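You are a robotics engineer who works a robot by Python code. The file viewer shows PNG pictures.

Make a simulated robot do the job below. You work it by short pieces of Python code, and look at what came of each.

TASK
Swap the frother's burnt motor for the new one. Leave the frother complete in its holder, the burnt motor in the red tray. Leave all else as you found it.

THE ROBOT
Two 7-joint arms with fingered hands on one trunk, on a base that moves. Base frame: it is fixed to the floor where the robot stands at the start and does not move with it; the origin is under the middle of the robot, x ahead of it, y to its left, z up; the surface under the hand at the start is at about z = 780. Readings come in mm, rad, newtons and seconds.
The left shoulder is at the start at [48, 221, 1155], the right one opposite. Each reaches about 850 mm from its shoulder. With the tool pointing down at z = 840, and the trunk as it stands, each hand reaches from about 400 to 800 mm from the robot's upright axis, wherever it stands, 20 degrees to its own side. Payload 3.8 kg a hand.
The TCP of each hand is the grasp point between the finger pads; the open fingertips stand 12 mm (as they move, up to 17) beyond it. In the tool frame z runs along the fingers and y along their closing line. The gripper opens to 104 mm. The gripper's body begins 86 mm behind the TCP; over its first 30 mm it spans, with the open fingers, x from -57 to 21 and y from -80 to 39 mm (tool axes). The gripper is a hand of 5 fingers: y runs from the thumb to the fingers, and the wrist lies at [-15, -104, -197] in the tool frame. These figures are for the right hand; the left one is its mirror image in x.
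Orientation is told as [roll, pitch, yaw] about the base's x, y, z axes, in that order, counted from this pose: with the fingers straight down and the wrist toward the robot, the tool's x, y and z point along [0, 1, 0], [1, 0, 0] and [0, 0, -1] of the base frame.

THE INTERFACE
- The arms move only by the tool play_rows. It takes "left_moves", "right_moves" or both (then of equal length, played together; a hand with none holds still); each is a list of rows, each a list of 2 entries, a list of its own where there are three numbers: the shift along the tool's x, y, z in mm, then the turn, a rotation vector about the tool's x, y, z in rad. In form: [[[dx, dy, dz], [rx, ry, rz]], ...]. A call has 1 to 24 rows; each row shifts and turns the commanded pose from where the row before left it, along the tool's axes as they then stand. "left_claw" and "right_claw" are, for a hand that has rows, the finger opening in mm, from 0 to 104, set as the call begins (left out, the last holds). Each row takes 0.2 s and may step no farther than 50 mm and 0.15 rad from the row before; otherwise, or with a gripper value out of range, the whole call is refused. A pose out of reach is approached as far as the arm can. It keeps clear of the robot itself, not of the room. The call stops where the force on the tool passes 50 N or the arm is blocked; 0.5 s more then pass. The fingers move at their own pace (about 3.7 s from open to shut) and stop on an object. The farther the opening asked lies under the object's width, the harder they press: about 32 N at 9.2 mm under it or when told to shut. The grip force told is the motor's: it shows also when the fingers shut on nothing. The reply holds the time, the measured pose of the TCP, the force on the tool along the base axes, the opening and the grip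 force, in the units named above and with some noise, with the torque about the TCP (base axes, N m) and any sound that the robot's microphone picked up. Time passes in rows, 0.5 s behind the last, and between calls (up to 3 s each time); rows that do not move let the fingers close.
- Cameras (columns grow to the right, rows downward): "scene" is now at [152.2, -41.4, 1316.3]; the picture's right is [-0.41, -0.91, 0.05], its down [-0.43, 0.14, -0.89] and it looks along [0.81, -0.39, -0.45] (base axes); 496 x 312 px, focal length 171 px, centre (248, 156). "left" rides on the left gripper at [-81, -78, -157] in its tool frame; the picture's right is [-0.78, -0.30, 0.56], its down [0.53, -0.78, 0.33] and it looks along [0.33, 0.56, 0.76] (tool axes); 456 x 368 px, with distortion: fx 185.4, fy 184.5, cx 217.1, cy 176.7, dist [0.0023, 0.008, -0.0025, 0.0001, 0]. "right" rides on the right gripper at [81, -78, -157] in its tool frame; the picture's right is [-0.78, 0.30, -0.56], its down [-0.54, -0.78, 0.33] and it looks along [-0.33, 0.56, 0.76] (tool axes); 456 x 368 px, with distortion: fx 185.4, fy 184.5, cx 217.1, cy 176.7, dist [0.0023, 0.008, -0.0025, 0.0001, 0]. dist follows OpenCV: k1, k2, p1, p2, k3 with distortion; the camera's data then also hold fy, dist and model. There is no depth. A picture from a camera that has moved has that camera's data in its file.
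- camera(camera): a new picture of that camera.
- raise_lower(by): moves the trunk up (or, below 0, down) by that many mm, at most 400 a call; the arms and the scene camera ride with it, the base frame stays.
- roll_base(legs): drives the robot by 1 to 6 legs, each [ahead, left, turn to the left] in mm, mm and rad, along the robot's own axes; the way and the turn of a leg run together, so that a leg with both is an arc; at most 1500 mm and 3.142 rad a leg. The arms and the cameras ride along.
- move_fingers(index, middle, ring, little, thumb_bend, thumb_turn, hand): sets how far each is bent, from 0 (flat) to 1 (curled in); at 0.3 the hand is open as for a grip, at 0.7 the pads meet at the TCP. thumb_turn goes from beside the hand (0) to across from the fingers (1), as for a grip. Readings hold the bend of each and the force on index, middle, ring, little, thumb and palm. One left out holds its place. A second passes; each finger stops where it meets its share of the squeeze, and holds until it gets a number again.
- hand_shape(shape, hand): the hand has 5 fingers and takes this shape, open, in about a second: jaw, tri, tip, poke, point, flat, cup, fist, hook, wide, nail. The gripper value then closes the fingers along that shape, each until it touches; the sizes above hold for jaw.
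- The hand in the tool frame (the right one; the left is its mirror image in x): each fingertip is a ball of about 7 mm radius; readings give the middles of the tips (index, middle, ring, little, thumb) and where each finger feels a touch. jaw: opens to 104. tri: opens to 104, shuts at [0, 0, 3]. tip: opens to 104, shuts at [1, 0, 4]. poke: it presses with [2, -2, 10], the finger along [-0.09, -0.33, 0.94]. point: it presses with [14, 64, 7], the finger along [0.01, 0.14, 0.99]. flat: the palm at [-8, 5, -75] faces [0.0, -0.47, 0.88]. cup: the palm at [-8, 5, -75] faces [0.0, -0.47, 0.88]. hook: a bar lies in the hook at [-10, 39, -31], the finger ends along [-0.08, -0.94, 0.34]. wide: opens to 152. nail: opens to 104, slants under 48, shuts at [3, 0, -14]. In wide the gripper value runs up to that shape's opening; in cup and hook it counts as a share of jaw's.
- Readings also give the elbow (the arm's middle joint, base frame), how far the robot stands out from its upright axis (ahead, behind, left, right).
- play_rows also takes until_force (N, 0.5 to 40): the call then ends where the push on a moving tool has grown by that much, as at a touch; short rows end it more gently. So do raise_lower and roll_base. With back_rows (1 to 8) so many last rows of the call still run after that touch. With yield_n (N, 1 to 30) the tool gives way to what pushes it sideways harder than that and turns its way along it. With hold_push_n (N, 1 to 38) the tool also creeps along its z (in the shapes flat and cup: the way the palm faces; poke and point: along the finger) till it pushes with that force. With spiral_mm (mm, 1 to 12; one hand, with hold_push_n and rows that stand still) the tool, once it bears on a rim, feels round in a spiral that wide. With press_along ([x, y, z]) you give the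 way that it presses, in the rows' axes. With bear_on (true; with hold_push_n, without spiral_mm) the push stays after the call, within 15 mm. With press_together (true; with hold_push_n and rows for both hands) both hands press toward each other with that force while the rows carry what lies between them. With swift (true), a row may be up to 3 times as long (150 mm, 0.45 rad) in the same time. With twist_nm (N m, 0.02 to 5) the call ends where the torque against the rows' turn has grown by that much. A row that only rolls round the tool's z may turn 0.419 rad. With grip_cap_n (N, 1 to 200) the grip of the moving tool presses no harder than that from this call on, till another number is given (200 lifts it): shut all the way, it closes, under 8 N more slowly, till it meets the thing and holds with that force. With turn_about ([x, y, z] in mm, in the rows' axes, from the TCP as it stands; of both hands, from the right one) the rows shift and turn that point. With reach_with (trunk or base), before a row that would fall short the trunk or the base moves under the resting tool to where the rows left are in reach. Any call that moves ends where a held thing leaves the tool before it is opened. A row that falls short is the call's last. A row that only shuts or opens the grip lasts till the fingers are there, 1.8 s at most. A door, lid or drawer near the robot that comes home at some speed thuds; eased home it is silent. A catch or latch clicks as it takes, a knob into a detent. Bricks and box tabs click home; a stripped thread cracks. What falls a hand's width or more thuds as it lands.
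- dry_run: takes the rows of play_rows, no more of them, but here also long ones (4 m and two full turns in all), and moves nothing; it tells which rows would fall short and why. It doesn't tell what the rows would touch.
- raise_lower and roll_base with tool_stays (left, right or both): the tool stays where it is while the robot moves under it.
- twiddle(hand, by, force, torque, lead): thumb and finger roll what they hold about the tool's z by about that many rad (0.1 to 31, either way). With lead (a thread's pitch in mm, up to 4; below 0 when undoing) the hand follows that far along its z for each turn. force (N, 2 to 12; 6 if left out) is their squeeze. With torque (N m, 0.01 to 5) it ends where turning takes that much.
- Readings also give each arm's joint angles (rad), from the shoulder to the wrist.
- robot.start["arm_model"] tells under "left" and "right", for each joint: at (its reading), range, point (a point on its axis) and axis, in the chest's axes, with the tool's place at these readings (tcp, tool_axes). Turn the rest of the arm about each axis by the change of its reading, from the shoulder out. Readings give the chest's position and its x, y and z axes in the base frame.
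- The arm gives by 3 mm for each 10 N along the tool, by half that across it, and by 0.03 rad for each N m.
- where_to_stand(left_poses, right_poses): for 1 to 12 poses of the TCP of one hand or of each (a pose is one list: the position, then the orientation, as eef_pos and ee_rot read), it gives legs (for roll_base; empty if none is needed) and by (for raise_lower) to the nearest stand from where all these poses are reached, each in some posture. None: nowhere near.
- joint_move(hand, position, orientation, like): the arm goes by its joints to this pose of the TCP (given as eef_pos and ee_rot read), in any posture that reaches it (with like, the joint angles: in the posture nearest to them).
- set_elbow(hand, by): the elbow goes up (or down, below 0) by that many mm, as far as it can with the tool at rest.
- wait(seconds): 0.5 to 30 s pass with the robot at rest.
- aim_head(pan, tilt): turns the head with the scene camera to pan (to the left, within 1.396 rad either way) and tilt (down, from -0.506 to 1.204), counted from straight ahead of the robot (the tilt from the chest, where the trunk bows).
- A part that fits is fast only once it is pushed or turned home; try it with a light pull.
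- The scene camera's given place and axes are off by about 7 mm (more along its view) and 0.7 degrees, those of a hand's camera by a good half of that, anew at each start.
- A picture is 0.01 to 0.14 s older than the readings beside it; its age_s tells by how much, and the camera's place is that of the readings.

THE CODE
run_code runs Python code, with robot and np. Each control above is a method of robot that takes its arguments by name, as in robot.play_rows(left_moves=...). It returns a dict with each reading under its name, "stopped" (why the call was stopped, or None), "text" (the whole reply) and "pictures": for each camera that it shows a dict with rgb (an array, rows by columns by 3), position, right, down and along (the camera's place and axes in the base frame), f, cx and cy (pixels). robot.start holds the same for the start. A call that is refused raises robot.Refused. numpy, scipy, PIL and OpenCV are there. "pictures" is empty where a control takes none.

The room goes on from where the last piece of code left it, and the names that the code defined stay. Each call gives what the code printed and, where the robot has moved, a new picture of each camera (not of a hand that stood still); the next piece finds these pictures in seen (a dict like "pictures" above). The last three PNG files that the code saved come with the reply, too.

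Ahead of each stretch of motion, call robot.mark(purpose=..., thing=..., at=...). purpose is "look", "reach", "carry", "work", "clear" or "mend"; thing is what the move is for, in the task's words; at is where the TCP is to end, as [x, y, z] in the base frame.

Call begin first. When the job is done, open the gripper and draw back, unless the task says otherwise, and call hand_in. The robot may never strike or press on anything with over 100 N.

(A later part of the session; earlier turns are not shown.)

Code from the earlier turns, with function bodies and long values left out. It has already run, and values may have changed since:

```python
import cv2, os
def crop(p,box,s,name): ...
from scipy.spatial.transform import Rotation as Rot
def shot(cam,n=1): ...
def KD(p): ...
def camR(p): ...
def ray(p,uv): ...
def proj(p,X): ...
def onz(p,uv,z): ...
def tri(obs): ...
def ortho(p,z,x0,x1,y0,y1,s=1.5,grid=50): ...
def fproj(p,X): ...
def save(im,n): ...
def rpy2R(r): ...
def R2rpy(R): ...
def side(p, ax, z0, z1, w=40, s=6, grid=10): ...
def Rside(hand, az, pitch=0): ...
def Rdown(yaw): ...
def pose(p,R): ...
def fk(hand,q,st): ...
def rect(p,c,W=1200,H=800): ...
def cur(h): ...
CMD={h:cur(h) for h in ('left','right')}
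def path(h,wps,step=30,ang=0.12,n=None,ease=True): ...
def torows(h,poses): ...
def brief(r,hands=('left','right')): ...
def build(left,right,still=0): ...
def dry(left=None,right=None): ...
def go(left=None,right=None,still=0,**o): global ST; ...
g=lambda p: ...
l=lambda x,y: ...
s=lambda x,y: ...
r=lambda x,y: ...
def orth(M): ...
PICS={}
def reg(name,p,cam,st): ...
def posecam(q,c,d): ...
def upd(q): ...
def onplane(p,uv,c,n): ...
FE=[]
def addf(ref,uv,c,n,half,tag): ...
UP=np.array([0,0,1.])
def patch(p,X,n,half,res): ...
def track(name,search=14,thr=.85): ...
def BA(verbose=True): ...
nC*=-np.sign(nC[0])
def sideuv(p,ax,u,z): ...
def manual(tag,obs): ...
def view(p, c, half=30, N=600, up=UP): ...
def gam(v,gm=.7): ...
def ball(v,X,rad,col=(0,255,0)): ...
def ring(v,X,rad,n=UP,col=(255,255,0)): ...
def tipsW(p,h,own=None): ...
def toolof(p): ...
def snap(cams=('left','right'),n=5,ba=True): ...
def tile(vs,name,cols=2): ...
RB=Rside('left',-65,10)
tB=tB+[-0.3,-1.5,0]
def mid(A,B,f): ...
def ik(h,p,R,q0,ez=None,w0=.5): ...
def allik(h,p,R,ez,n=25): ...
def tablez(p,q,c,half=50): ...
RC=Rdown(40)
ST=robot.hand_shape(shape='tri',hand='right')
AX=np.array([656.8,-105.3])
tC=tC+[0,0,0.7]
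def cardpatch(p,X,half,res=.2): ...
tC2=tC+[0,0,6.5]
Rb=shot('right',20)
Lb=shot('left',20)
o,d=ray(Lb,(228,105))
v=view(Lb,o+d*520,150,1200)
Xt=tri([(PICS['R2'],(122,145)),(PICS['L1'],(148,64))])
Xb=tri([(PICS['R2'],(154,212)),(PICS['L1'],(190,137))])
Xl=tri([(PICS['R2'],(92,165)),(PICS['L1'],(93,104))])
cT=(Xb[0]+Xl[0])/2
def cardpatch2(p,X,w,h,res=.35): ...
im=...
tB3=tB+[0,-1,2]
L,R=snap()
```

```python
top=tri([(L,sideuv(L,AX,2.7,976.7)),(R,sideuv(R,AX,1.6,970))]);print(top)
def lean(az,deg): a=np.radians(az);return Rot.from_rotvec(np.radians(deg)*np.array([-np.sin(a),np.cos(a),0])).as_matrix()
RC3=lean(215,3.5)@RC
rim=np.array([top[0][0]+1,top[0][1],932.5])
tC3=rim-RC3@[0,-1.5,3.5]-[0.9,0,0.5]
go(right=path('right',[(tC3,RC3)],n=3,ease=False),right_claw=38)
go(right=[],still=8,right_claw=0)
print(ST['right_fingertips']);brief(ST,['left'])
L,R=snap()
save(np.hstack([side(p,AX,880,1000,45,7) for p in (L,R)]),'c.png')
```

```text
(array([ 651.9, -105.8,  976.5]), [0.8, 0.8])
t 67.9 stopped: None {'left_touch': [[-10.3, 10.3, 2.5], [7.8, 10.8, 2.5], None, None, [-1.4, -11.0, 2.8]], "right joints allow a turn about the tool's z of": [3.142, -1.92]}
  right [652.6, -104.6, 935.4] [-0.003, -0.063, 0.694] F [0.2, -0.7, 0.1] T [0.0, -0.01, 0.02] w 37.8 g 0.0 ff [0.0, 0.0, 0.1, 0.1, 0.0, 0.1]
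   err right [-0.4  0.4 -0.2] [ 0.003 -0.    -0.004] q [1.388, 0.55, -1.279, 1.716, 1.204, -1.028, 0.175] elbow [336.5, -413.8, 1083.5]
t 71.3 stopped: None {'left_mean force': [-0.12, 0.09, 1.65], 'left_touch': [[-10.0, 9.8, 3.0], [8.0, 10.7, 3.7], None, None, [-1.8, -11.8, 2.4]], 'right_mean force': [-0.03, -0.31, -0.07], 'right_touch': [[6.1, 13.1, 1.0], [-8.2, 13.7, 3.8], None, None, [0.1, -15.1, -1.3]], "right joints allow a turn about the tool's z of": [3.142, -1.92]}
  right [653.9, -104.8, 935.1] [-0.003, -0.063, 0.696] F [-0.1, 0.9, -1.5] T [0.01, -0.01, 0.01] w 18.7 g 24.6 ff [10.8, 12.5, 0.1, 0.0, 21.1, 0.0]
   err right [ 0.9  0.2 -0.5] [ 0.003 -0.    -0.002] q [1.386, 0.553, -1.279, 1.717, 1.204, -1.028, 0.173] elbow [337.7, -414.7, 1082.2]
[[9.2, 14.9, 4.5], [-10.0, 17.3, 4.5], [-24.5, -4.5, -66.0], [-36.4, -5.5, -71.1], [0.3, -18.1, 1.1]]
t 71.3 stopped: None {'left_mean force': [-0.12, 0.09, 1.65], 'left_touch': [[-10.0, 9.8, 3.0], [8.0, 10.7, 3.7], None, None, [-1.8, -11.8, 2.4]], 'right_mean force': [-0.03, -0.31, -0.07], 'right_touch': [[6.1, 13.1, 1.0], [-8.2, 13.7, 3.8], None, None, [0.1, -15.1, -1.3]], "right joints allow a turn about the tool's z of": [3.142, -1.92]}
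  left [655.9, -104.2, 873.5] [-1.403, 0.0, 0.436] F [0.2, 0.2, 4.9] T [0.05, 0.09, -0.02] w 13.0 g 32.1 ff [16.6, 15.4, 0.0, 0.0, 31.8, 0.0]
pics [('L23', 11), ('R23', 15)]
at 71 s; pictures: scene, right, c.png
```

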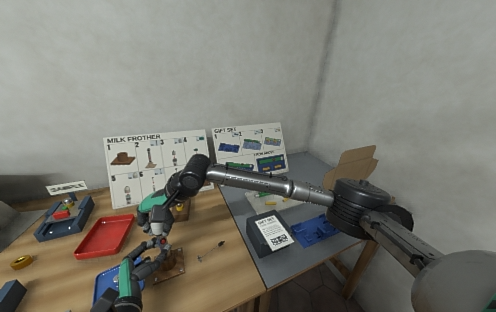

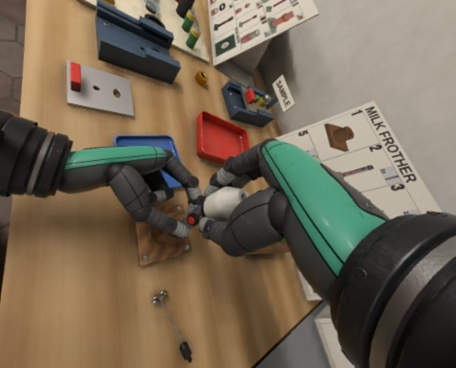

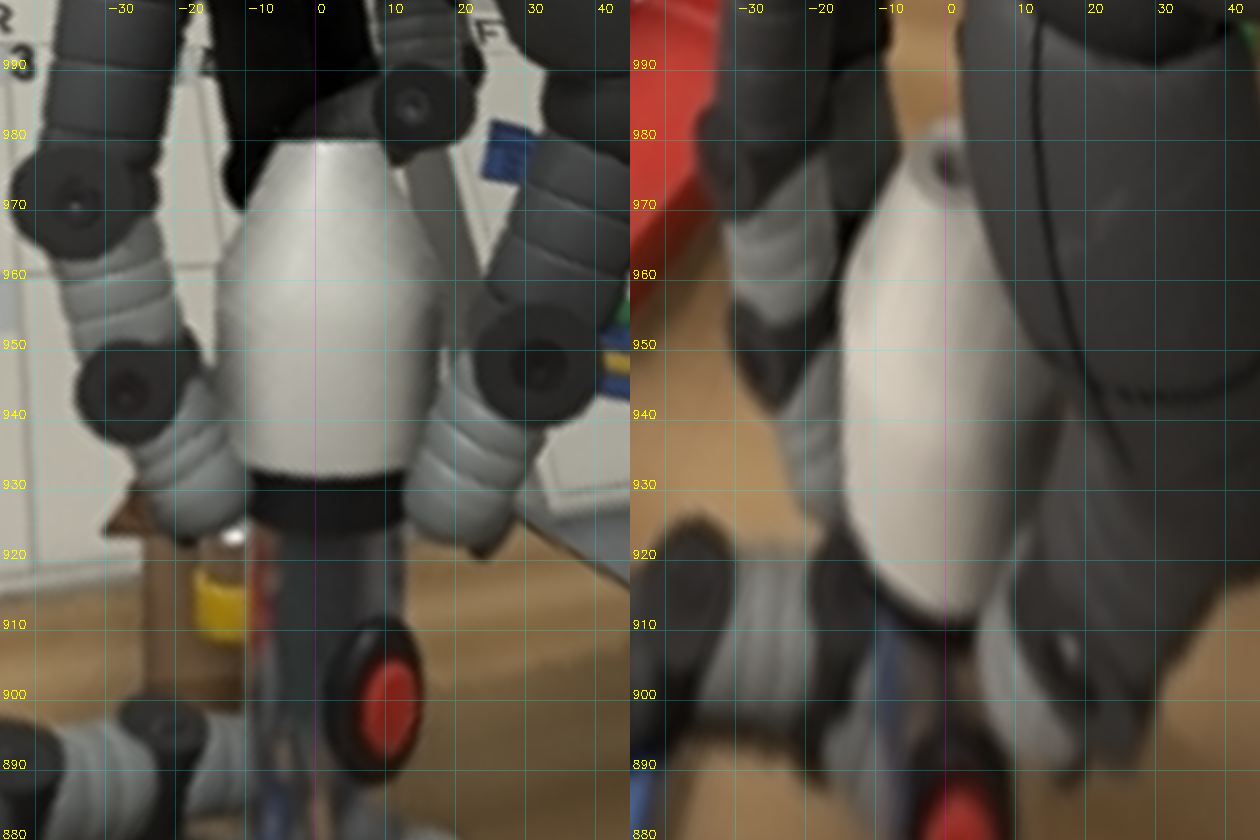

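```python
PIV=np.array([656,-106,810.])
def about(h,M,c=PIV): p,Rr=CMD[h];return (c+M@(p-c),M@Rr)
UPR={h:CMD[h] for h in CMD}
M=lean(215,6)
robot.mark(purpose='work',thing="frother's nose cap",at=[float(v) for v in about('right',M)[0]])
go(right=path('right',[about('right',M)],n=10,ease=False),left=path('left',[about('left',M)],n=10,ease=False),until_force=6)
L,R=snap()
save(np.hstack([side(p,AX,800,1000,45,6) for p in (L,R)]),'c.png')
```

```text
t 73.6 stopped: stopped in row 9 (right hand): the force on the tool changed by as much as was asked; the commanded pose now lies on the row's line, as far along as the tool got {'left_touch': [[-11.0, 10.1, 2.3], [6.2, 10.8, 3.6], None, None, [-1.4, -10.9, 3.5]], 'right_touch': [[1.8, 14.9, 1.1], [-9.7, 15.0, 3.7], None, None, [-2.4, -12.2, 0.7]], "left joints allow a turn about the tool's z of": [0.175, -2.618], "right joints allow a turn about the tool's z of": [2.967, -2.793], 'stopped in row 9 (right hand)': "the force on the tool changed by as much as was asked; the commanded pose now lies on the row's line, as far along as the tool got"}
  left [652.9, -106.8, 875.2] [-1.382, -0.073, 0.436] F [2.5, -3.8, 2.3] T [0.03, 0.17, -0.07] w 12.6 g 32.0 ff [17.4, 15.0, 0.0, 0.1, 31.1, 0.1]
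  right [647.9, -108.3, 935.9] [-0.011, -0.135, 0.699] F [1.4, 4.7, 0.4] T [-0.09, 0.03, 0.09] w 18.4 g 31.9 ff [24.5, 24.2, 0.0, 0.0, 29.5, 0.0]
   err left [2.8 3.4 5.6] [-0.016  0.026  0.   ] q [0.091, 0.382, -0.604, 1.953, -0.846, -0.52, 2.531] elbow [275.4, 287.2, 877.2]
   err right [5.7 4.2 1.2] [-0.017  0.025  0.   ] q [1.34, 0.62, -1.262, 1.798, 1.159, -0.953, 0.188] elbow [320.9, -430.3, 1073.3]
pics [('L24', 11), ('R24', 14)]
at 74 s; pictures: scene, right, left, c.png
```

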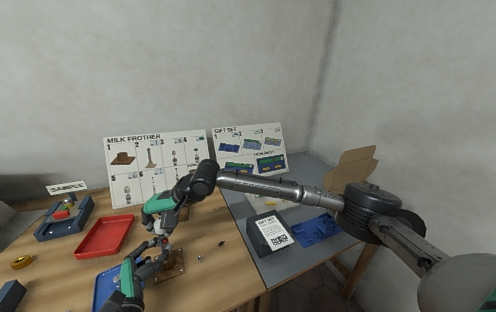

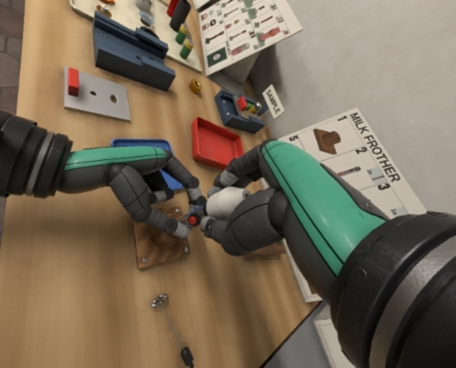

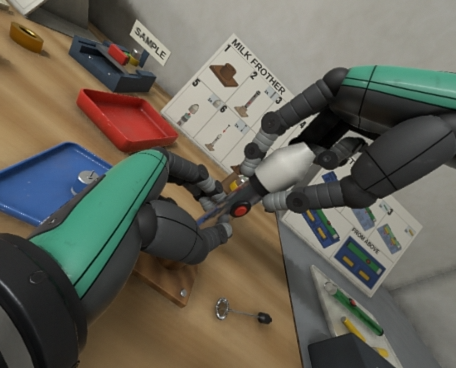

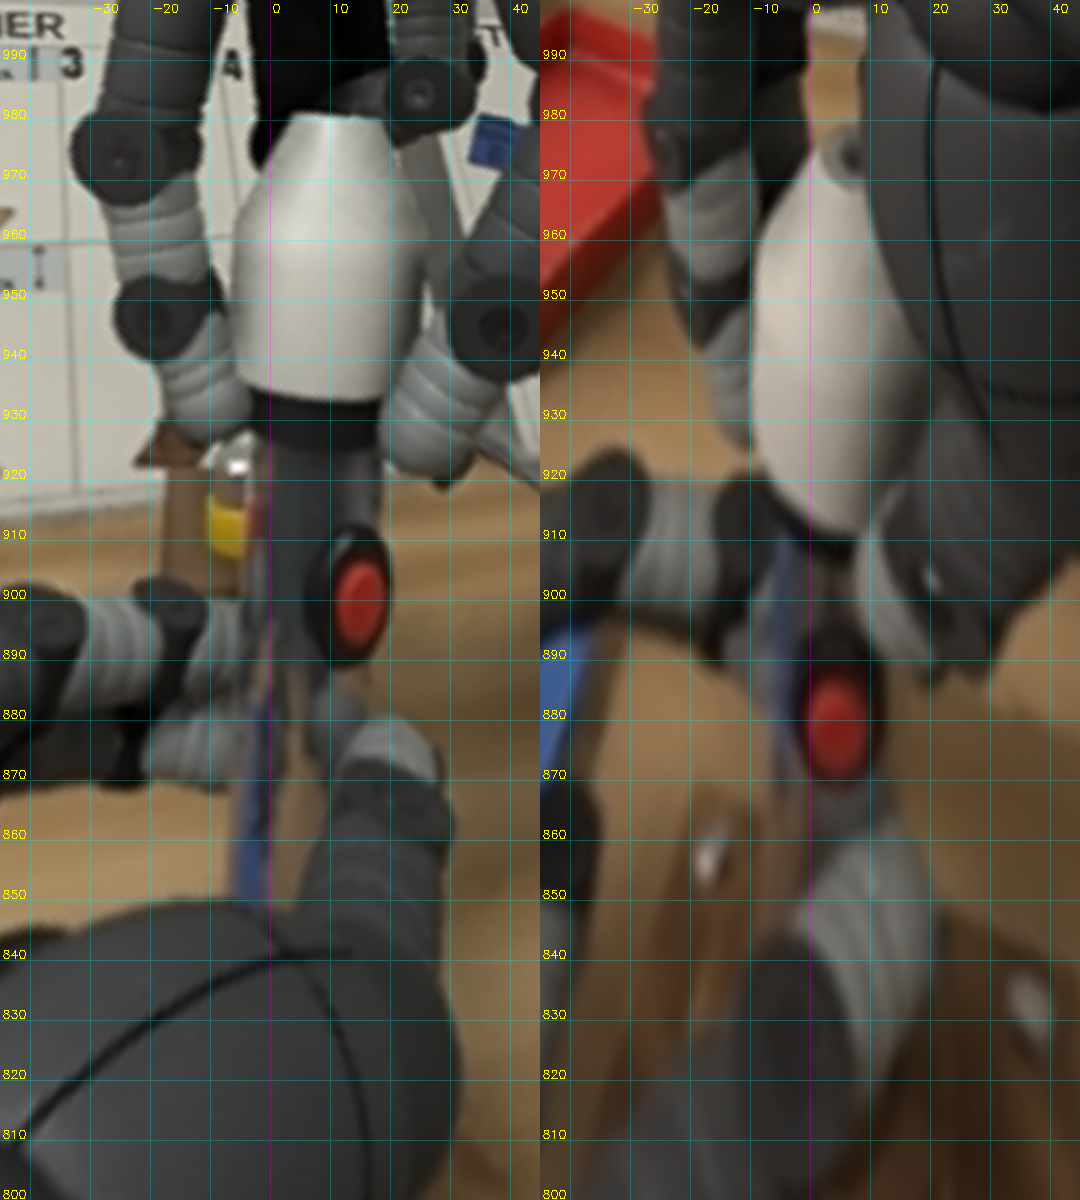

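```python
dP=lean(205,7)@UP
CANT={h:CMD[h] for h in CMD}
robot.mark(purpose='work',thing="frother's nose cap",at=[float(v) for v in CMD['right'][0]+22*dP])
go(right=path('right',[(CMD['right'][0]+22*dP,None)],n=10,ease=False),left=path('left',[(CMD['left'][0]+[-1,-1,-6],None)],n=10,ease=False),still=2,until_force=34)
print(ST['left_fingertips'],ST['right_fingertips'])
L,R=snap()
save(np.hstack([side(p,AX,840,1020,45,6) for p in (L,R)]),'c.png')
```

```text
t 76.5 stopped: stopped in row 12 (right hand): the force on the tool changed by as much as was asked; the commanded pose now lies on the row's line, as far along as the tool got {'left_mean force': [-1.74, 0.8, 16.19], 'left_touch': [[-11.0, 11.1, 3.1], [5.6, 12.1, 3.8], None, None, [-2.3, -11.5, 2.7]], 'right_mean force': [10.19, 9.29, -32.72], 'right_touch': [[3.6, 9.0, -1.9], [-5.8, 15.8, 3.9], [-22.2, 5.6, -39.0], None, [3.4, -3.9, -3.0]], "left joints allow a turn about the tool's z of": [0.175, -2.618], "right joints allow a turn about the tool's z of": [2.967, -2.793], 'stopped in row 12 (right hand)': "the force on the tool changed by as much as was asked; the commanded pose now lies on the row's line, as far along as the tool got"}
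  left [653.0, -107.0, 875.4] [-1.394, -0.071, 0.434] F [3.9, -1.6, 1.0] T [0.04, 0.18, 0.0] w 12.5 g 31.9 ff [18.1, 15.6, 0.1, 0.0, 30.4, 0.1]
  right [642.4, -105.9, 933.1] [0.006, -0.126, 0.705] F [1.5, 9.1, -5.9] T [0.45, 0.13, 0.16] w 16.0 g 32.4 ff [11.2, 19.1, 18.0, 0.1, 20.6, 0.0]
   err left [1.1 0.8 6.2] [-0.012 -0.003 -0.003] q [0.082, 0.368, -0.595, 1.95, -0.86, -0.504, 2.536] elbow [271.7, 285.2, 877.5]
   err right [ -3.1   3.5 -24.6] [0.007 0.018 0.008] q [1.333, 0.621, -1.255, 1.808, 1.176, -0.963, 0.185] elbow [321.9, -429.5, 1075.0]
[[-10.8, 15.3, 4.4], [6.4, 15.1, 3.7], [25.0, -3.4, -65.4], [36.7, -5.0, -69.9], [-1.4, -14.7, 3.1]] [[6.5, 9.0, 1.7], [-3.3, 20.2, 4.9], [-24.5, -4.5, -66.0], [-36.4, -5.5, -71.1], [7.1, -6.1, -0.9]]
pics [('L25', 11), ('R25', 14)]
at 77 s; pictures: scene, right, c.png
```

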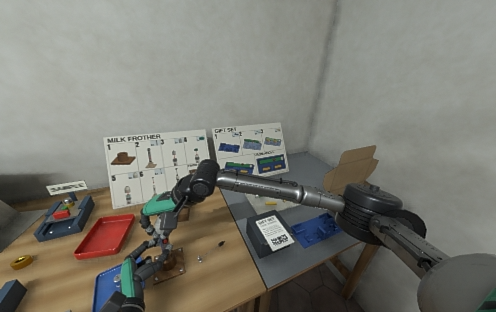

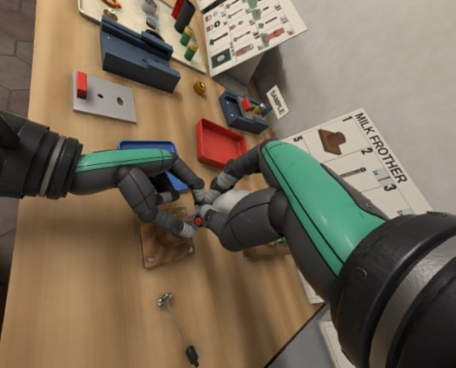

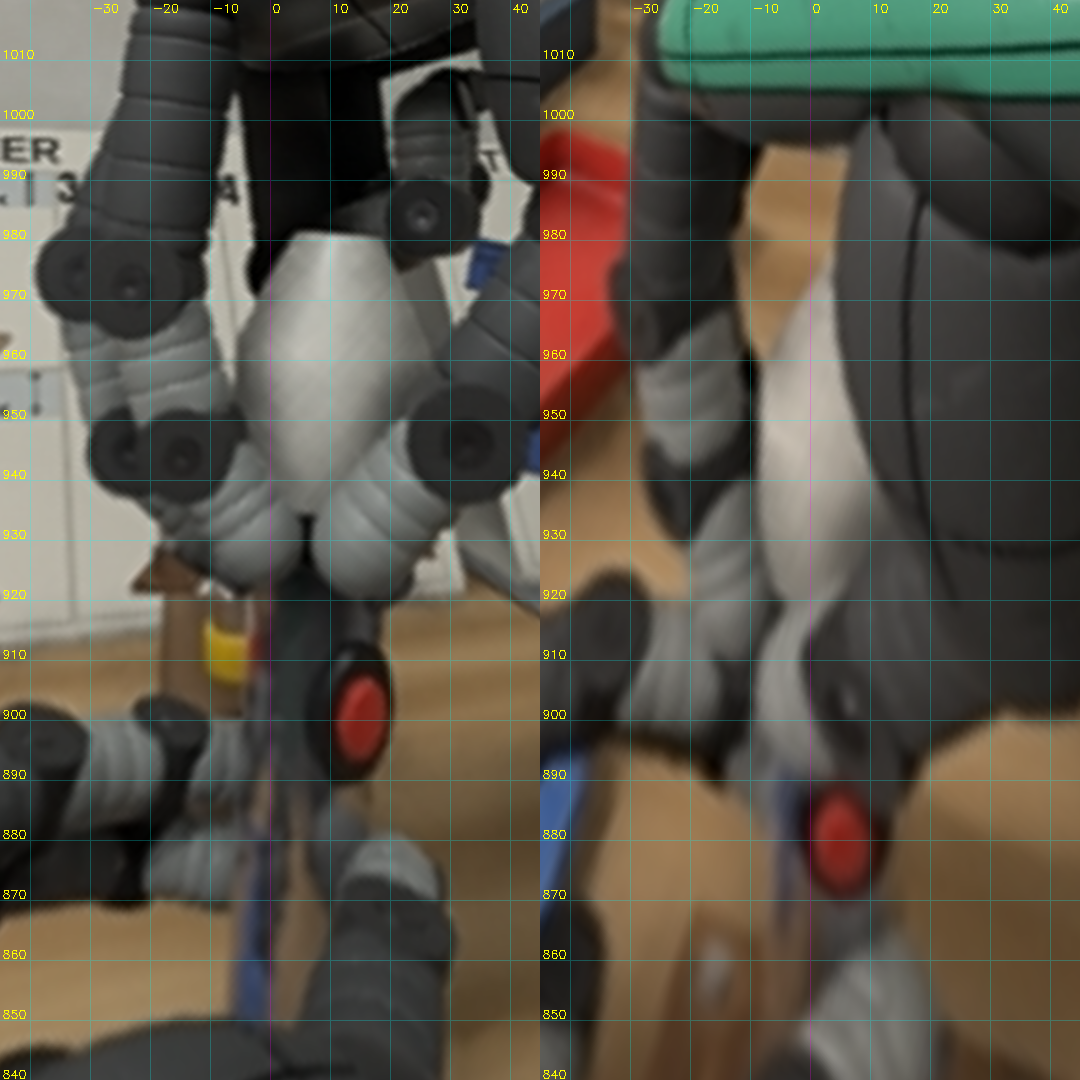

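```python
robot.mark(purpose='mend',thing="frother's nose cap",at=[648,-109,948])
M4=lean(208,4)
go(right=[],still=2,right_claw=50)
pC=PIV+M4@np.array([0,0,138.])
pL=PIV+M4@(tB3-PIV)
go(right=path('right',[(pC,M4@Rdown(10))],n=7),left=path('left',[(pL+[0,0,-1],M4@RB)],n=4),right_claw=46)
dL=np.array([np.cos(np.radians(208)),np.sin(np.radians(208)),0])
go(left=path('left',[(pL+[0,0,-1]+5*dL,M4@RB)],n=4,ease=False),still=2,until_force=14)
print(ST['left_fingertips'],ST['right_fingertips'])
L,R=snap()
save(np.hstack([side(p,AX,820,1000,45,6) for p in (L,R)]),'c.png')
```

```text
t 79.0 stopped: None {'left_mean force': [4.26, 1.42, 3.03], 'left_touch': [[-10.9, 10.5, 2.9], [5.8, 10.5, 4.1], None, None, [-0.6, -10.7, 1.6]], 'right_mean force': [1.78, 1.61, 0.39], 'right_touch': [None, None, [-20.2, 3.7, -33.9], None, None], "right joints allow a turn about the tool's z of": [2.967, -2.793]}
  right [642.0, -103.1, 936.6] [0.02, -0.139, 0.711] F [0.4, -1.5, 1.3] T [0.01, -0.01, 0.0] w 51.4 g 0.0 ff [0.0, 0.0, 1.4, 0.0, 0.0, 0.0]
   err right [-0.4  2.8  3.5] [ 0.019 -0.001  0.008] q [1.328, 0.618, -1.246, 1.801, 1.192, -0.956, 0.175] elbow [321.3, -429.3, 1072.3]
t 81.4 stopped: None {'left_touch': [[-12.3, 11.9, 3.0], [5.5, 12.4, 4.4], None, None, [-3.1, -9.6, 2.5]], "left joints allow a turn about the tool's z of": [0.175, -2.618], "right joints allow a turn about the tool's z of": [2.618, -2.618]}
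  left [652.2, -107.1, 874.0] [-1.399, -0.073, 0.436] F [6.0, 3.0, 10.2] T [0.02, 0.2, -0.02] w 12.7 g 31.7 ff [20.8, 16.7, 0.0, 0.1, 29.1, 0.1]
  right [647.9, -115.0, 952.3] [0.012, -0.072, 0.174] F [-0.3, -0.9, 0.0] T [0.01, 0.0, -0.02] w 45.4 g 0.1 ff [0.0, 0.0, 0.0, 0.0, 0.1, 0.1]
   err left [0.7 1.5 5.2] [-0.004 -0.006 -0.001] q [0.073, 0.356, -0.586, 1.941, -0.885, -0.489, 2.552] elbow [270.0, 283.0, 872.4]
   err right [ 0.4 -4.5  4.6] [-0.008 -0.007 -0.   ] q [1.368, 0.531, -1.253, 1.873, 0.806, -1.292, 0.859] elbow [337.0, -410.9, 1079.2]
t 82.8 stopped: None {'left_mean force': [11.03, 4.06, 10.38], 'left_touch': [[-9.7, 13.4, 3.4], [4.9, 14.4, 3.7], None, None, [-3.7, -7.9, 1.8]], 'right_mean force': [-0.07, -0.2, 0.08], "left joints allow a turn about the tool's z of": [0.175, -2.618]}
  left [651.6, -109.1, 873.6] [-1.398, -0.081, 0.441] F [11.8, 2.4, 10.4] T [0.04, 0.06, 0.07] w 13.5 g 31.8 ff [20.5, 19.9, 0.0, 0.1, 27.3, 0.0]
   err left [4.5 1.8 4.8] [-0.    -0.012  0.004] q [0.065, 0.346, -0.586, 1.943, -0.904, -0.492, 2.55] elbow [265.0, 282.7, 875.9]
[[-9.5, 17.3, 4.7], [5.2, 18.2, 3.7], [25.0, -3.4, -65.4], [36.7, -5.0, -69.9], [-3.9, -12.8, 2.2]] [[9.5, 29.7, 4.1], [-8.8, 29.9, 4.0], [-24.9, -6.2, -54.5], [-36.8, -7.9, -62.5], [0.2, -32.9, 3.0]]
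pics [('L26', 13), ('R26', 17)]
at 83 s; pictures: scene, right, c.png
```

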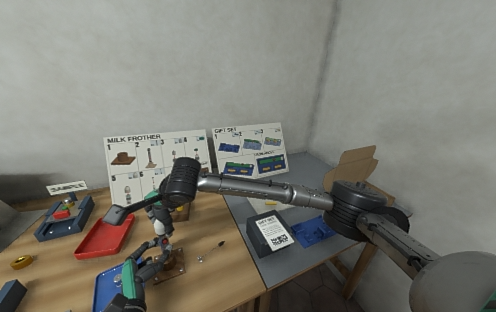

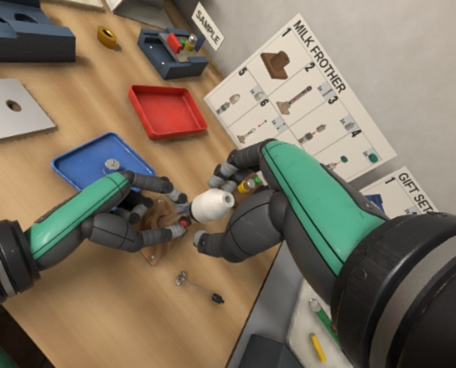

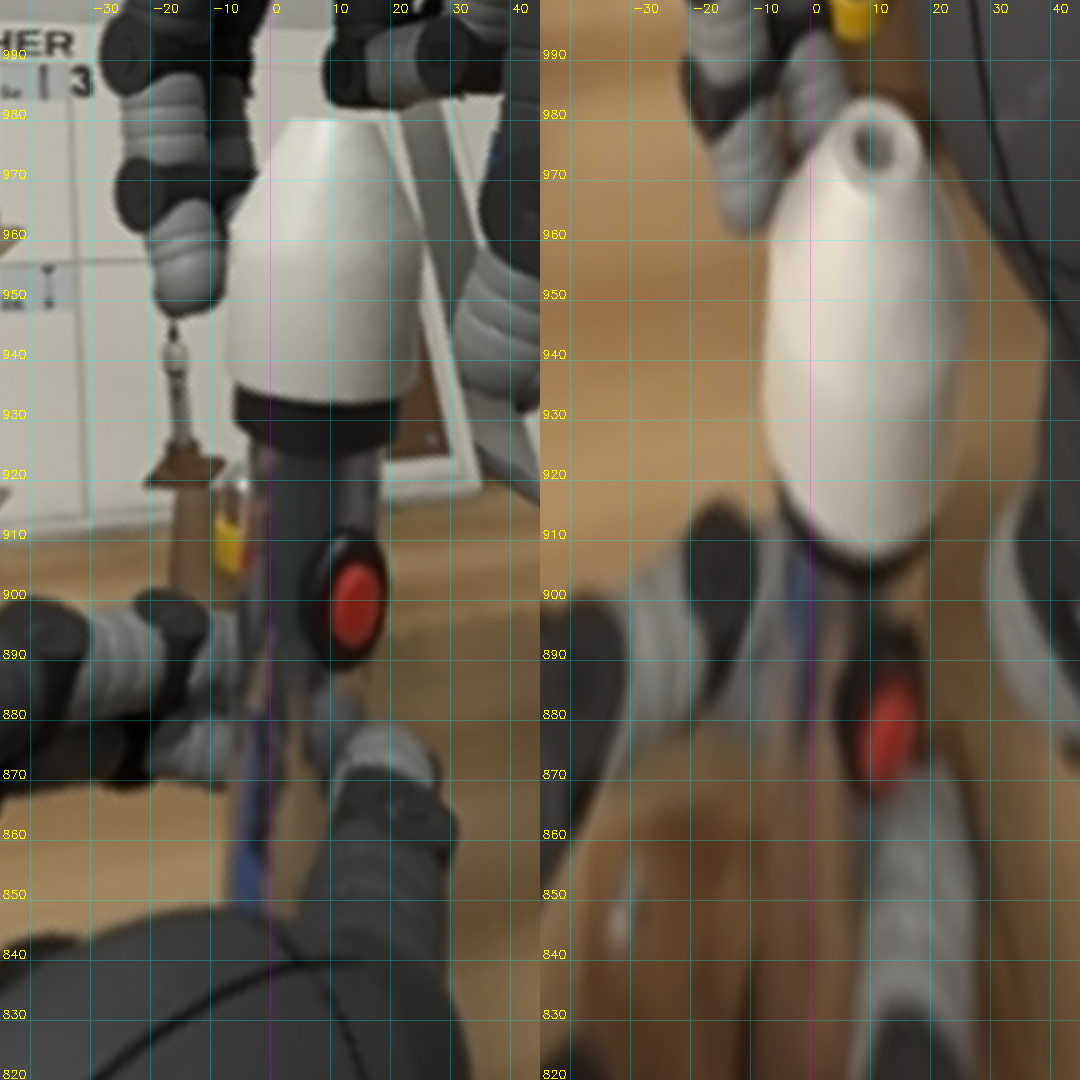

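```python
top=tri([(L,sideuv(L,AX,10.3,980.3)),(R,sideuv(R,AX,10.5,975.5))]);print(top);top=top[0]
axd=top-PIV;axd/=np.linalg.norm(axd);print(axd)
def tilt_to(a): w=np.cross(UP,a);return Rot.from_rotvec(w/np.linalg.norm(w)*np.arcsin(np.linalg.norm(w))).as_matrix()
MA=tilt_to(axd)
t_,R_=toolof(R);CMD['right']=((t_+cur('right')[0])/2,orth(R_+cur('right')[1]))
cc=top-32*axd
def capgrip(yaw,up=0): Rr=MA@Rdown(yaw);return (cc+up*axd-Rr@[0,-1.2,3.5],Rr)
go(right=path('right',[capgrip(10)],n=2),right_claw=38)
go(right=[],still=10,right_claw=0)
print(ST['right_fingertips'])
robot.mark(purpose='work',thing="frother's nose cap",at=[float(v) for v in capgrip(50)[0]])
go(right=[capgrip(y) for y in np.linspace(10,50,11)[1:]],still=2,twist_nm=0.45)
brief(ST,['left']);print(ST['left_fingertips'],ST['right_fingertips'])
L,R=snap()
save(np.hstack([side(p,AX,820,1000,45,6) for p in (L,R)]),'c.png')
```

```text
(array([ 648.8, -112.5,  980.2]), [0.2, 0.2])
[-0.04223464 -0.03812849  0.99837991]
t 84.4 stopped: None {'left_touch': [[-11.0, 13.5, 4.4], [5.4, 14.0, 3.9], None, None, [-3.2, -9.4, 1.6]], "right joints allow a turn about the tool's z of": [2.618, -2.443]}
  right [649.6, -110.7, 952.1] [0.03, -0.056, 0.165] F [0.9, -1.0, -0.4] T [-0.02, 0.03, -0.05] w 37.8 g 0.1 ff [0.0, 0.1, 0.1, 0.0, 0.0, 0.0]
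   err right [-1.6  0.5  0.3] [ 0.001 -0.008 -0.009] q [1.384, 0.522, -1.265, 1.852, 0.836, -1.286, 0.869] elbow [343.0, -410.9, 1081.3]
t 87.4 stopped: None {'left_mean force': [12.16, 4.19, 10.25], 'left_touch': [[-7.0, 14.0, 3.9], [13.4, 14.2, 4.2], None, None, [-0.4, -8.0, 1.9]], 'right_mean force': [-0.49, 0.36, -0.06], 'right_touch': [[8.1, 15.2, 4.6], [-9.0, 13.9, 2.4], None, None, [0.2, -13.6, 1.6]], "right joints allow a turn about the tool's z of": [2.618, -2.443]}
  right [649.3, -110.4, 951.6] [0.03, -0.056, 0.167] F [-0.6, 1.5, 0.7] T [-0.02, 0.0, 0.04] w 22.0 g 32.1 ff [13.7, 13.0, 0.0, 0.1, 29.3, 0.0]
   err right [-1.9  0.8 -0.2] [ 0.001 -0.008 -0.007] q [1.382, 0.522, -1.265, 1.852, 0.836, -1.285, 0.869] elbow [343.0, -410.9, 1081.3]
[[10.0, 18.4, 4.1], [-11.4, 18.0, 3.0], [-25.4, -4.9, -65.4], [-36.7, -6.1, -70.2], [-0.6, -19.3, 2.3]]
t 90.7 stopped: None {'left_mean force': [14.05, 0.39, 5.99], 'left_touch': [[-12.7, 14.2, 2.3], [7.8, 13.8, 2.9], None, None, [-3.6, -7.6, 1.2]], 'right_mean force': [-3.45, 2.28, 0.22], 'right_touch': [[7.9, 13.2, 3.3], [-7.4, 14.9, 3.8], None, None, [-1.5, -14.7, 2.2]], "right joints allow a turn about the tool's z of": [3.316, -1.745]}
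  right [648.9, -109.3, 950.1] [-0.009, -0.062, 0.869] F [-3.2, 1.4, 0.7] T [-0.03, -0.01, 0.06] w 19.3 g 31.7 ff [16.8, 14.4, 0.1, 0.0, 29.2, 0.0]
   err right [-1.9  1.2 -1.7] [ 0.004 -0.004 -0.004] q [1.381, 0.555, -1.218, 1.677, 1.365, -1.065, -0.091] elbow [337.9, -416.4, 1083.0]
t 90.7 stopped: None {'left_mean force': [14.05, 0.39, 5.99], 'left_touch': [[-12.7, 14.2, 2.3], [7.8, 13.8, 2.9], None, None, [-3.6, -7.6, 1.2]], 'right_mean force': [-3.45, 2.28, 0.22], 'right_touch': [[7.9, 13.2, 3.3], [-7.4, 14.9, 3.8], None, None, [-1.5, -14.7, 2.2]], "right joints allow a turn about the tool's z of": [3.316, -1.745]}
  left [651.8, -110.5, 870.0] [-1.396, -0.082, 0.439] F [12.6, 0.3, 4.4] T [0.04, 0.06, 0.03] w 13.5 g 32.0 ff [18.6, 20.7, 0.0, 0.0, 26.9, 0.1]
[[-12.5, 17.0, 5.1], [7.7, 17.5, 4.4], [25.0, -3.4, -65.4], [36.7, -5.0, -69.9], [-4.3, -12.3, 2.2]] [[9.0, 16.9, 2.6], [-9.4, 18.8, 3.7], [-25.0, -3.9, -65.4], [-36.4, -5.2, -70.4], [-1.5, -19.3, 2.1]]
pics [('L27', 11), ('R27', 11)]
at 91 s; pictures: scene, right, c.png
```

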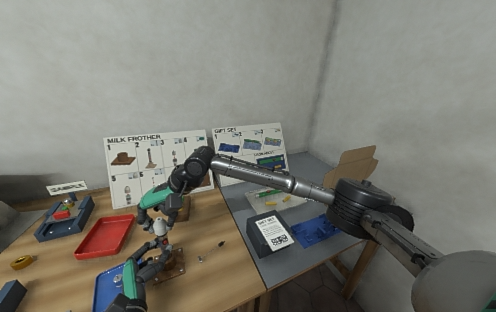

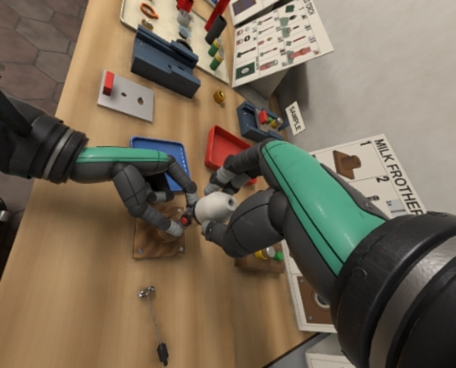

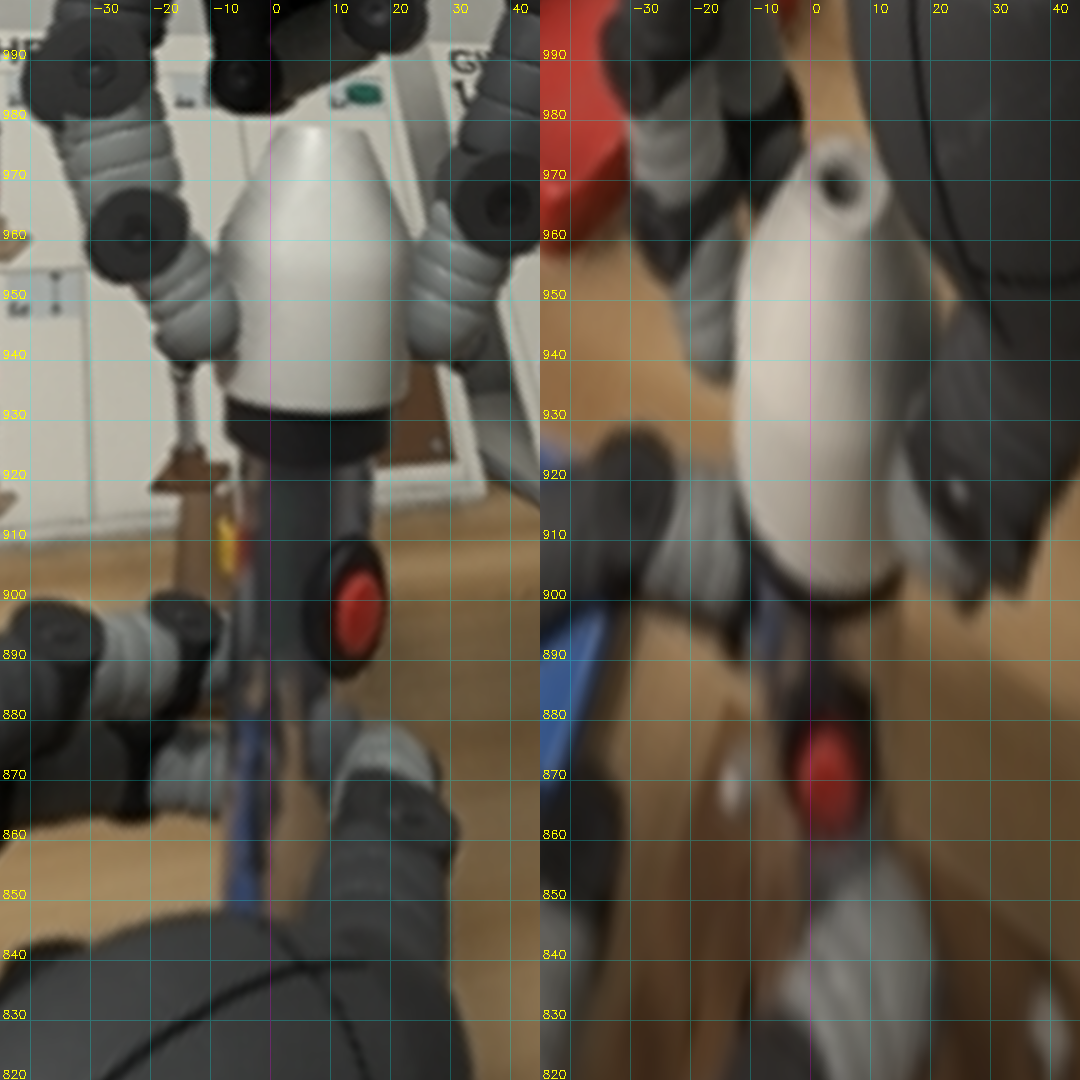

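```python
MA=np.eye(3);axd=UP.copy();cc=np.array([657.5,-106.3,945.])
tB4=tB3+[0.5,0.5,1]
dry(right=[capgrip(50),capgrip(90),capgrip(120),capgrip(140)])
go(right=path('right',[capgrip(55)],n=4,ease=False),left=path('left',[(tB4,RB)],n=4,ease=False),still=2,twist_nm=0.2)
go(right=[capgrip(y,(y-55)/30) for y in np.linspace(55,115,11)[1:]],still=2,twist_nm=0.15)
brief(ST,['left']);print(ST['left_fingertips'],ST['right_fingertips'])
L,R=snap()
save(np.hstack([side(p,AX,850,1000,45,7) for p in (L,R)]),'c.png')
```

```text
every row is in reach
right fingertips at the last pose, as now bent (base frame): [[637.0, -101.0, 945.0], [647.0, -86.0, 944.0], [675.0, -89.0, 1013.0], [684.0, -80.0, 1018.0], [672.0, -116.0, 946.0]]
t 92.7 stopped: None {'left_mean force': [6.67, -4.46, -3.9], 'left_touch': [[-14.2, 11.8, 0.1], [4.6, 11.8, 2.7], None, None, [-5.6, -7.8, 0.7]], 'right_mean force': [-3.61, 1.74, 1.68], 'right_touch': [[8.0, 14.1, 4.0], [-6.6, 13.3, 3.6], None, None, [0.9, -15.3, 2.6]], "left joints allow a turn about the tool's z of": [0.175, -2.618], "right joints allow a turn about the tool's z of": [3.142, -1.396]}
  left [655.6, -108.8, 870.0] [-1.393, -0.005, 0.434] F [6.9, -5.1, -3.2] T [0.11, -0.01, -0.09] w 12.7 g 31.6 ff [16.8, 17.8, 0.0, 0.0, 28.2, 0.0]
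  right [657.2, -105.0, 949.2] [0.001, -0.001, 0.954] F [-2.8, 3.1, 0.4] T [0.04, 0.0, 0.02] w 20.0 g 31.8 ff [18.7, 14.9, 0.1, 0.0, 29.5, 0.1]
   err left [-0.1 -2.7 -1. ] [ 0.005 -0.003 -0.002] q [0.094, 0.37, -0.597, 1.943, -0.771, -0.518, 2.52] elbow [275.0, 283.1, 878.1]
   err right [-1.   0.3  0.7] [ 0.001  0.    -0.006] q [1.41, 0.475, -1.222, 1.557, 1.442, -1.138, -0.223] elbow [350.8, -398.5, 1089.2]
t 95.2 stopped: None {'left_mean force': [8.92, -7.33, -3.14], 'left_touch': [[-11.7, 11.0, -0.2], [5.8, 11.6, 1.0], None, None, [-7.3, -7.9, -1.3]], 'right_mean force': [-2.65, 3.37, 1.21], 'right_touch': [[8.2, 15.3, 4.0], [-4.1, 17.3, 3.6], None, None, [-3.1, -13.8, 2.5]], "right joints allow a turn about the tool's z of": [4.189, -0.349]}
  right [656.5, -105.3, 949.2] [-0.007, -0.005, 2.001] F [-2.5, 3.8, 0.6] T [0.06, 0.05, -0.03] w 20.1 g 31.8 ff [18.5, 21.8, 0.1, 0.1, 28.0, 0.0]
   err right [-0.5 -0.1 -1.3] [ 0.007 -0.004 -0.006] q [1.491, 0.103, -1.141, 0.866, 1.799, -1.698, -1.485] elbow [402.9, -303.6, 1111.2]
t 95.2 stopped: None {'left_mean force': [8.92, -7.33, -3.14], 'left_touch': [[-11.7, 11.0, -0.2], [5.8, 11.6, 1.0], None, None, [-7.3, -7.9, -1.3]], 'right_mean force': [-2.65, 3.37, 1.21], 'right_touch': [[8.2, 15.3, 4.0], [-4.1, 17.3, 3.6], None, None, [-3.1, -13.8, 2.5]], "right joints allow a turn about the tool's z of": [4.189, -0.349]}
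  left [657.4, -110.2, 868.5] [-1.392, -0.011, 0.437] F [8.4, -6.1, -3.4] T [0.12, -0.07, -0.04] w 12.9 g 31.2 ff [16.2, 15.8, 0.1, 0.1, 25.3, 0.0]
[[-12.2, 12.4, 3.8], [4.6, 15.0, 2.4], [25.0, -3.4, -65.4], [36.7, -5.0, -69.9], [-7.0, -11.4, 0.9]] [[9.0, 18.1, 3.3], [-5.5, 20.9, 4.6], [-25.0, -3.9, -65.4], [-36.4, -5.2, -70.4], [-3.1, -18.0, 2.1]]
pics [('L28', 11), ('R28', 2)]
at 95 s; pictures: scene, right, left, c.png
```

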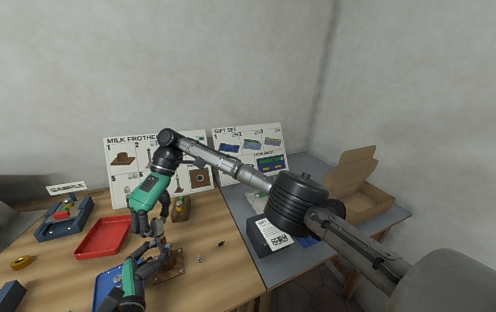

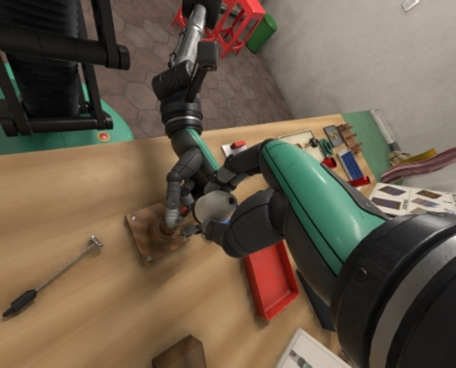

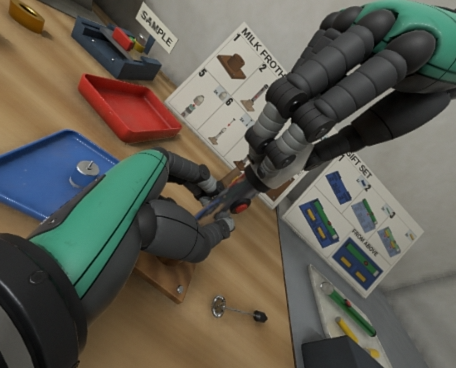

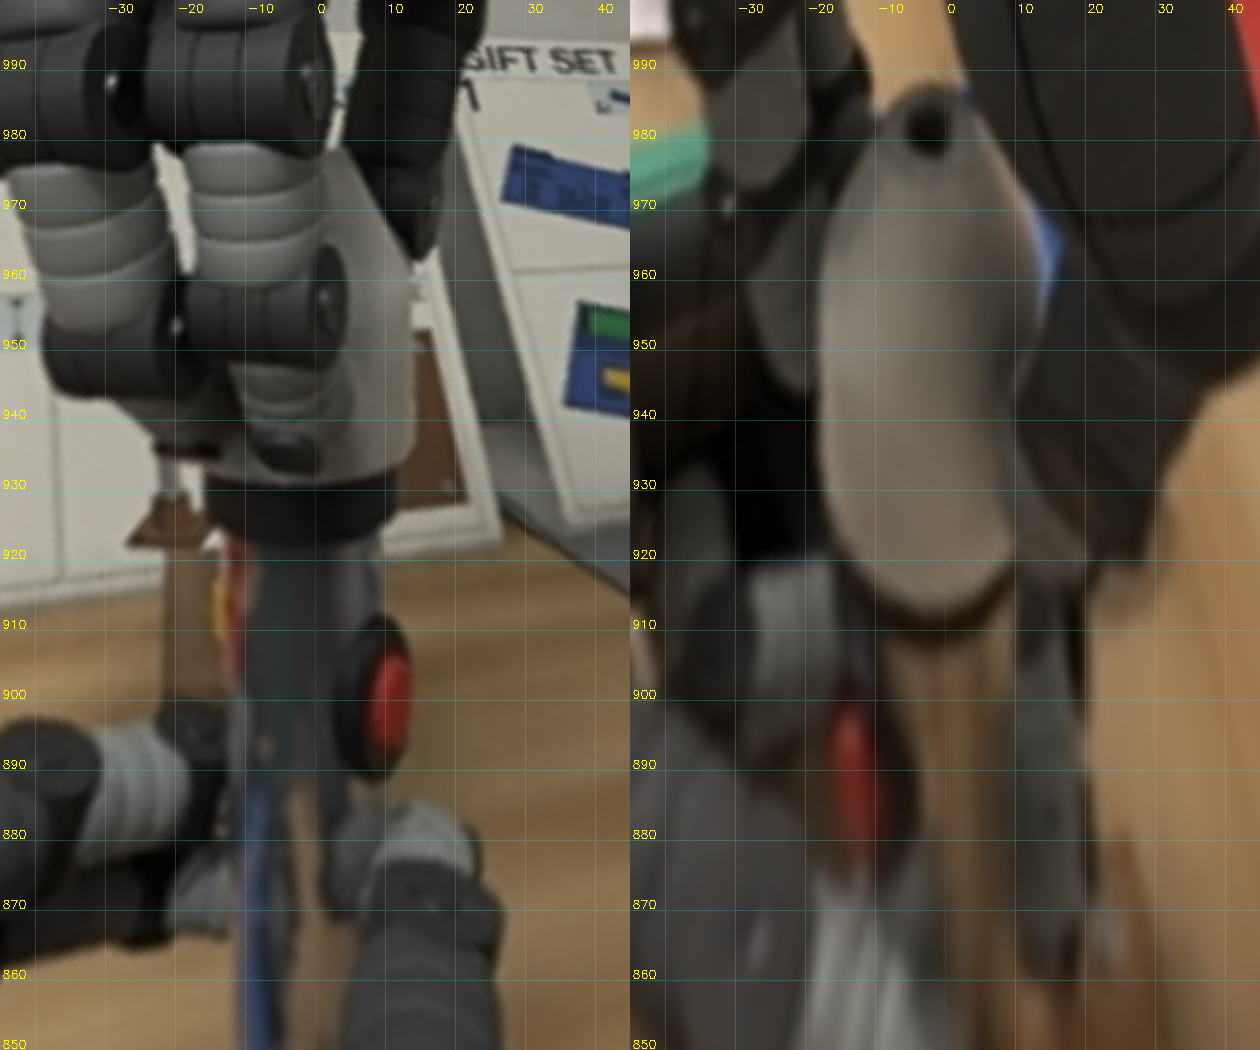

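```python
robot.mark(purpose='mend',thing="frother's handle",at=[656,-103,868])
go(left=[],still=1,left_claw=27)
tB5=np.array([655.6,-103.3,868.])
cc=np.array([657,-106.3,943.5])
go(left=path('left',[(tB5,RB)],n=2),right=path('right',[capgrip(115)],n=2),still=2)
L,R=snap()
print(toolof(L)[0],ST['left_fingertips'])
save(np.hstack([side(p,AX,850,1000,45,7) for p in (L,R)]),'c.png')
def gap(p,u0=0,zr=(912,950)):
    # height of the dark collar band on its near side, at the middle of the band
    zs=np.arange(*zr,.1);res=[]
    for u in u0+np.arange(-3,3.1,1.):
        uv=np.array([sideuv(p,AX,u,z) for z in zs],np.float32);v=cv2.remap(p['gray'],uv[None,:,0],uv[None,:,1],cv2.INTER_CUBIC)[0];res.append(v)
    v=np.mean(res,0);gr=np.gradient(cv2.GaussianBlur(v[None],(0,0),5)[0]);i=gr.argmax();j=gr[:i-40].argmin();return round(zs[i]-zs[j],1),round(zs[j],1)
print([(n,gap(PICS[n],u)) for n,u in (('L14',-1),('L16',1),('L21',-1),('L22',2),('L26',8),('L27',6),('L28',0),(L['name'],2))])
```

```text
t 97.7 stopped: None {'left_mean force': [1.84, -4.09, -0.1], 'right_mean force': [-0.5, 1.74, -0.08], 'right_touch': [[6.4, 14.2, 3.2], [-7.8, 15.5, 3.5], None, None, [-1.3, -15.8, 3.5]], "left joints allow a turn about the tool's z of": [0.175, -2.618]}
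  left [657.5, -111.5, 868.9] [-1.39, -0.016, 0.434] F [-0.3, -0.3, 0.4] T [0.0, 0.01, 0.02] w 27.7 g 0.1 ff [0.0, 0.0, 0.0, 0.0, 0.0, 0.1]
   err left [ 1.8 -5.4 -2.1] [ 0.012 -0.012 -0.002] q [0.101, 0.361, -0.597, 1.93, -0.782, -0.515, 2.517] elbow [277.4, 281.3, 877.4]
t 99.5 stopped: None {'left_mean force': [0.41, 0.07, 0.0], 'left_touch': [None, [8.2, 14.3, 3.2], None, None, None], 'right_mean force': [-0.16, -0.23, 0.63], 'right_touch': [[5.9, 13.6, 2.4], [-7.0, 14.5, 3.8], None, None, [-1.7, -15.4, 1.2]], "left joints allow a turn about the tool's z of": [0.175, -2.618], "right joints allow a turn about the tool's z of": [4.189, -0.349]}
  left [653.3, -104.3, 868.6] [-1.396, -0.007, 0.435] F [0.8, -0.5, -0.2] T [0.02, -0.01, 0.01] w 27.8 g 0.1 ff [0.0, 0.4, 0.0, 0.0, 0.0, 0.1]
  right [656.9, -105.6, 946.9] [-0.005, 0.001, 1.998] F [-0.2, 0.2, 0.2] T [0.0, -0.01, 0.0] w 21.3 g 32.5 ff [16.8, 17.2, 0.1, 0.0, 30.1, 0.0]
   err left [-2.3 -1.   0.6] [ 0.003 -0.006 -0.001] q [0.079, 0.37, -0.586, 1.944, -0.785, -0.504, 2.527] elbow [271.4, 286.4, 878.1]
   err right [ 0.4 -0.4 -0.1] [ 0.001 -0.005 -0.009] q [1.487, 0.098, -1.145, 0.855, 1.792, -1.695, -1.491] elbow [403.1, -301.4, 1107.6]
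pics [('L29', 10), ('R29', 2)]
[ 654.71240954 -105.99021723  868.41540351] [[-8.8, 20.6, 4.0], [8.1, 21.2, 4.3], [25.0, -7.1, -54.4], [37.2, -7.5, -62.3], [0.0, -21.4, 2.7]]
[('L14', (np.float64(9.2), np.float64(919.0))), ('L16', (np.float64(9.2), np.float64(919.5))), ('L21', (np.float64(9.5), np.float64(919.8))), ('L22', (np.float64(8.3), np.float64(919.1))), ('L26', (np.float64(9.4), np.float64(923.3))), ('L27', (np.float64(9.5), np.float64(921.6))), ('L28', (np.float64(8.6), np.float64(922.0))), ('L29', (np.float64(8.5), np.float64(919.5)))]
at 100 s; pictures: scene, right, left, c.png
```

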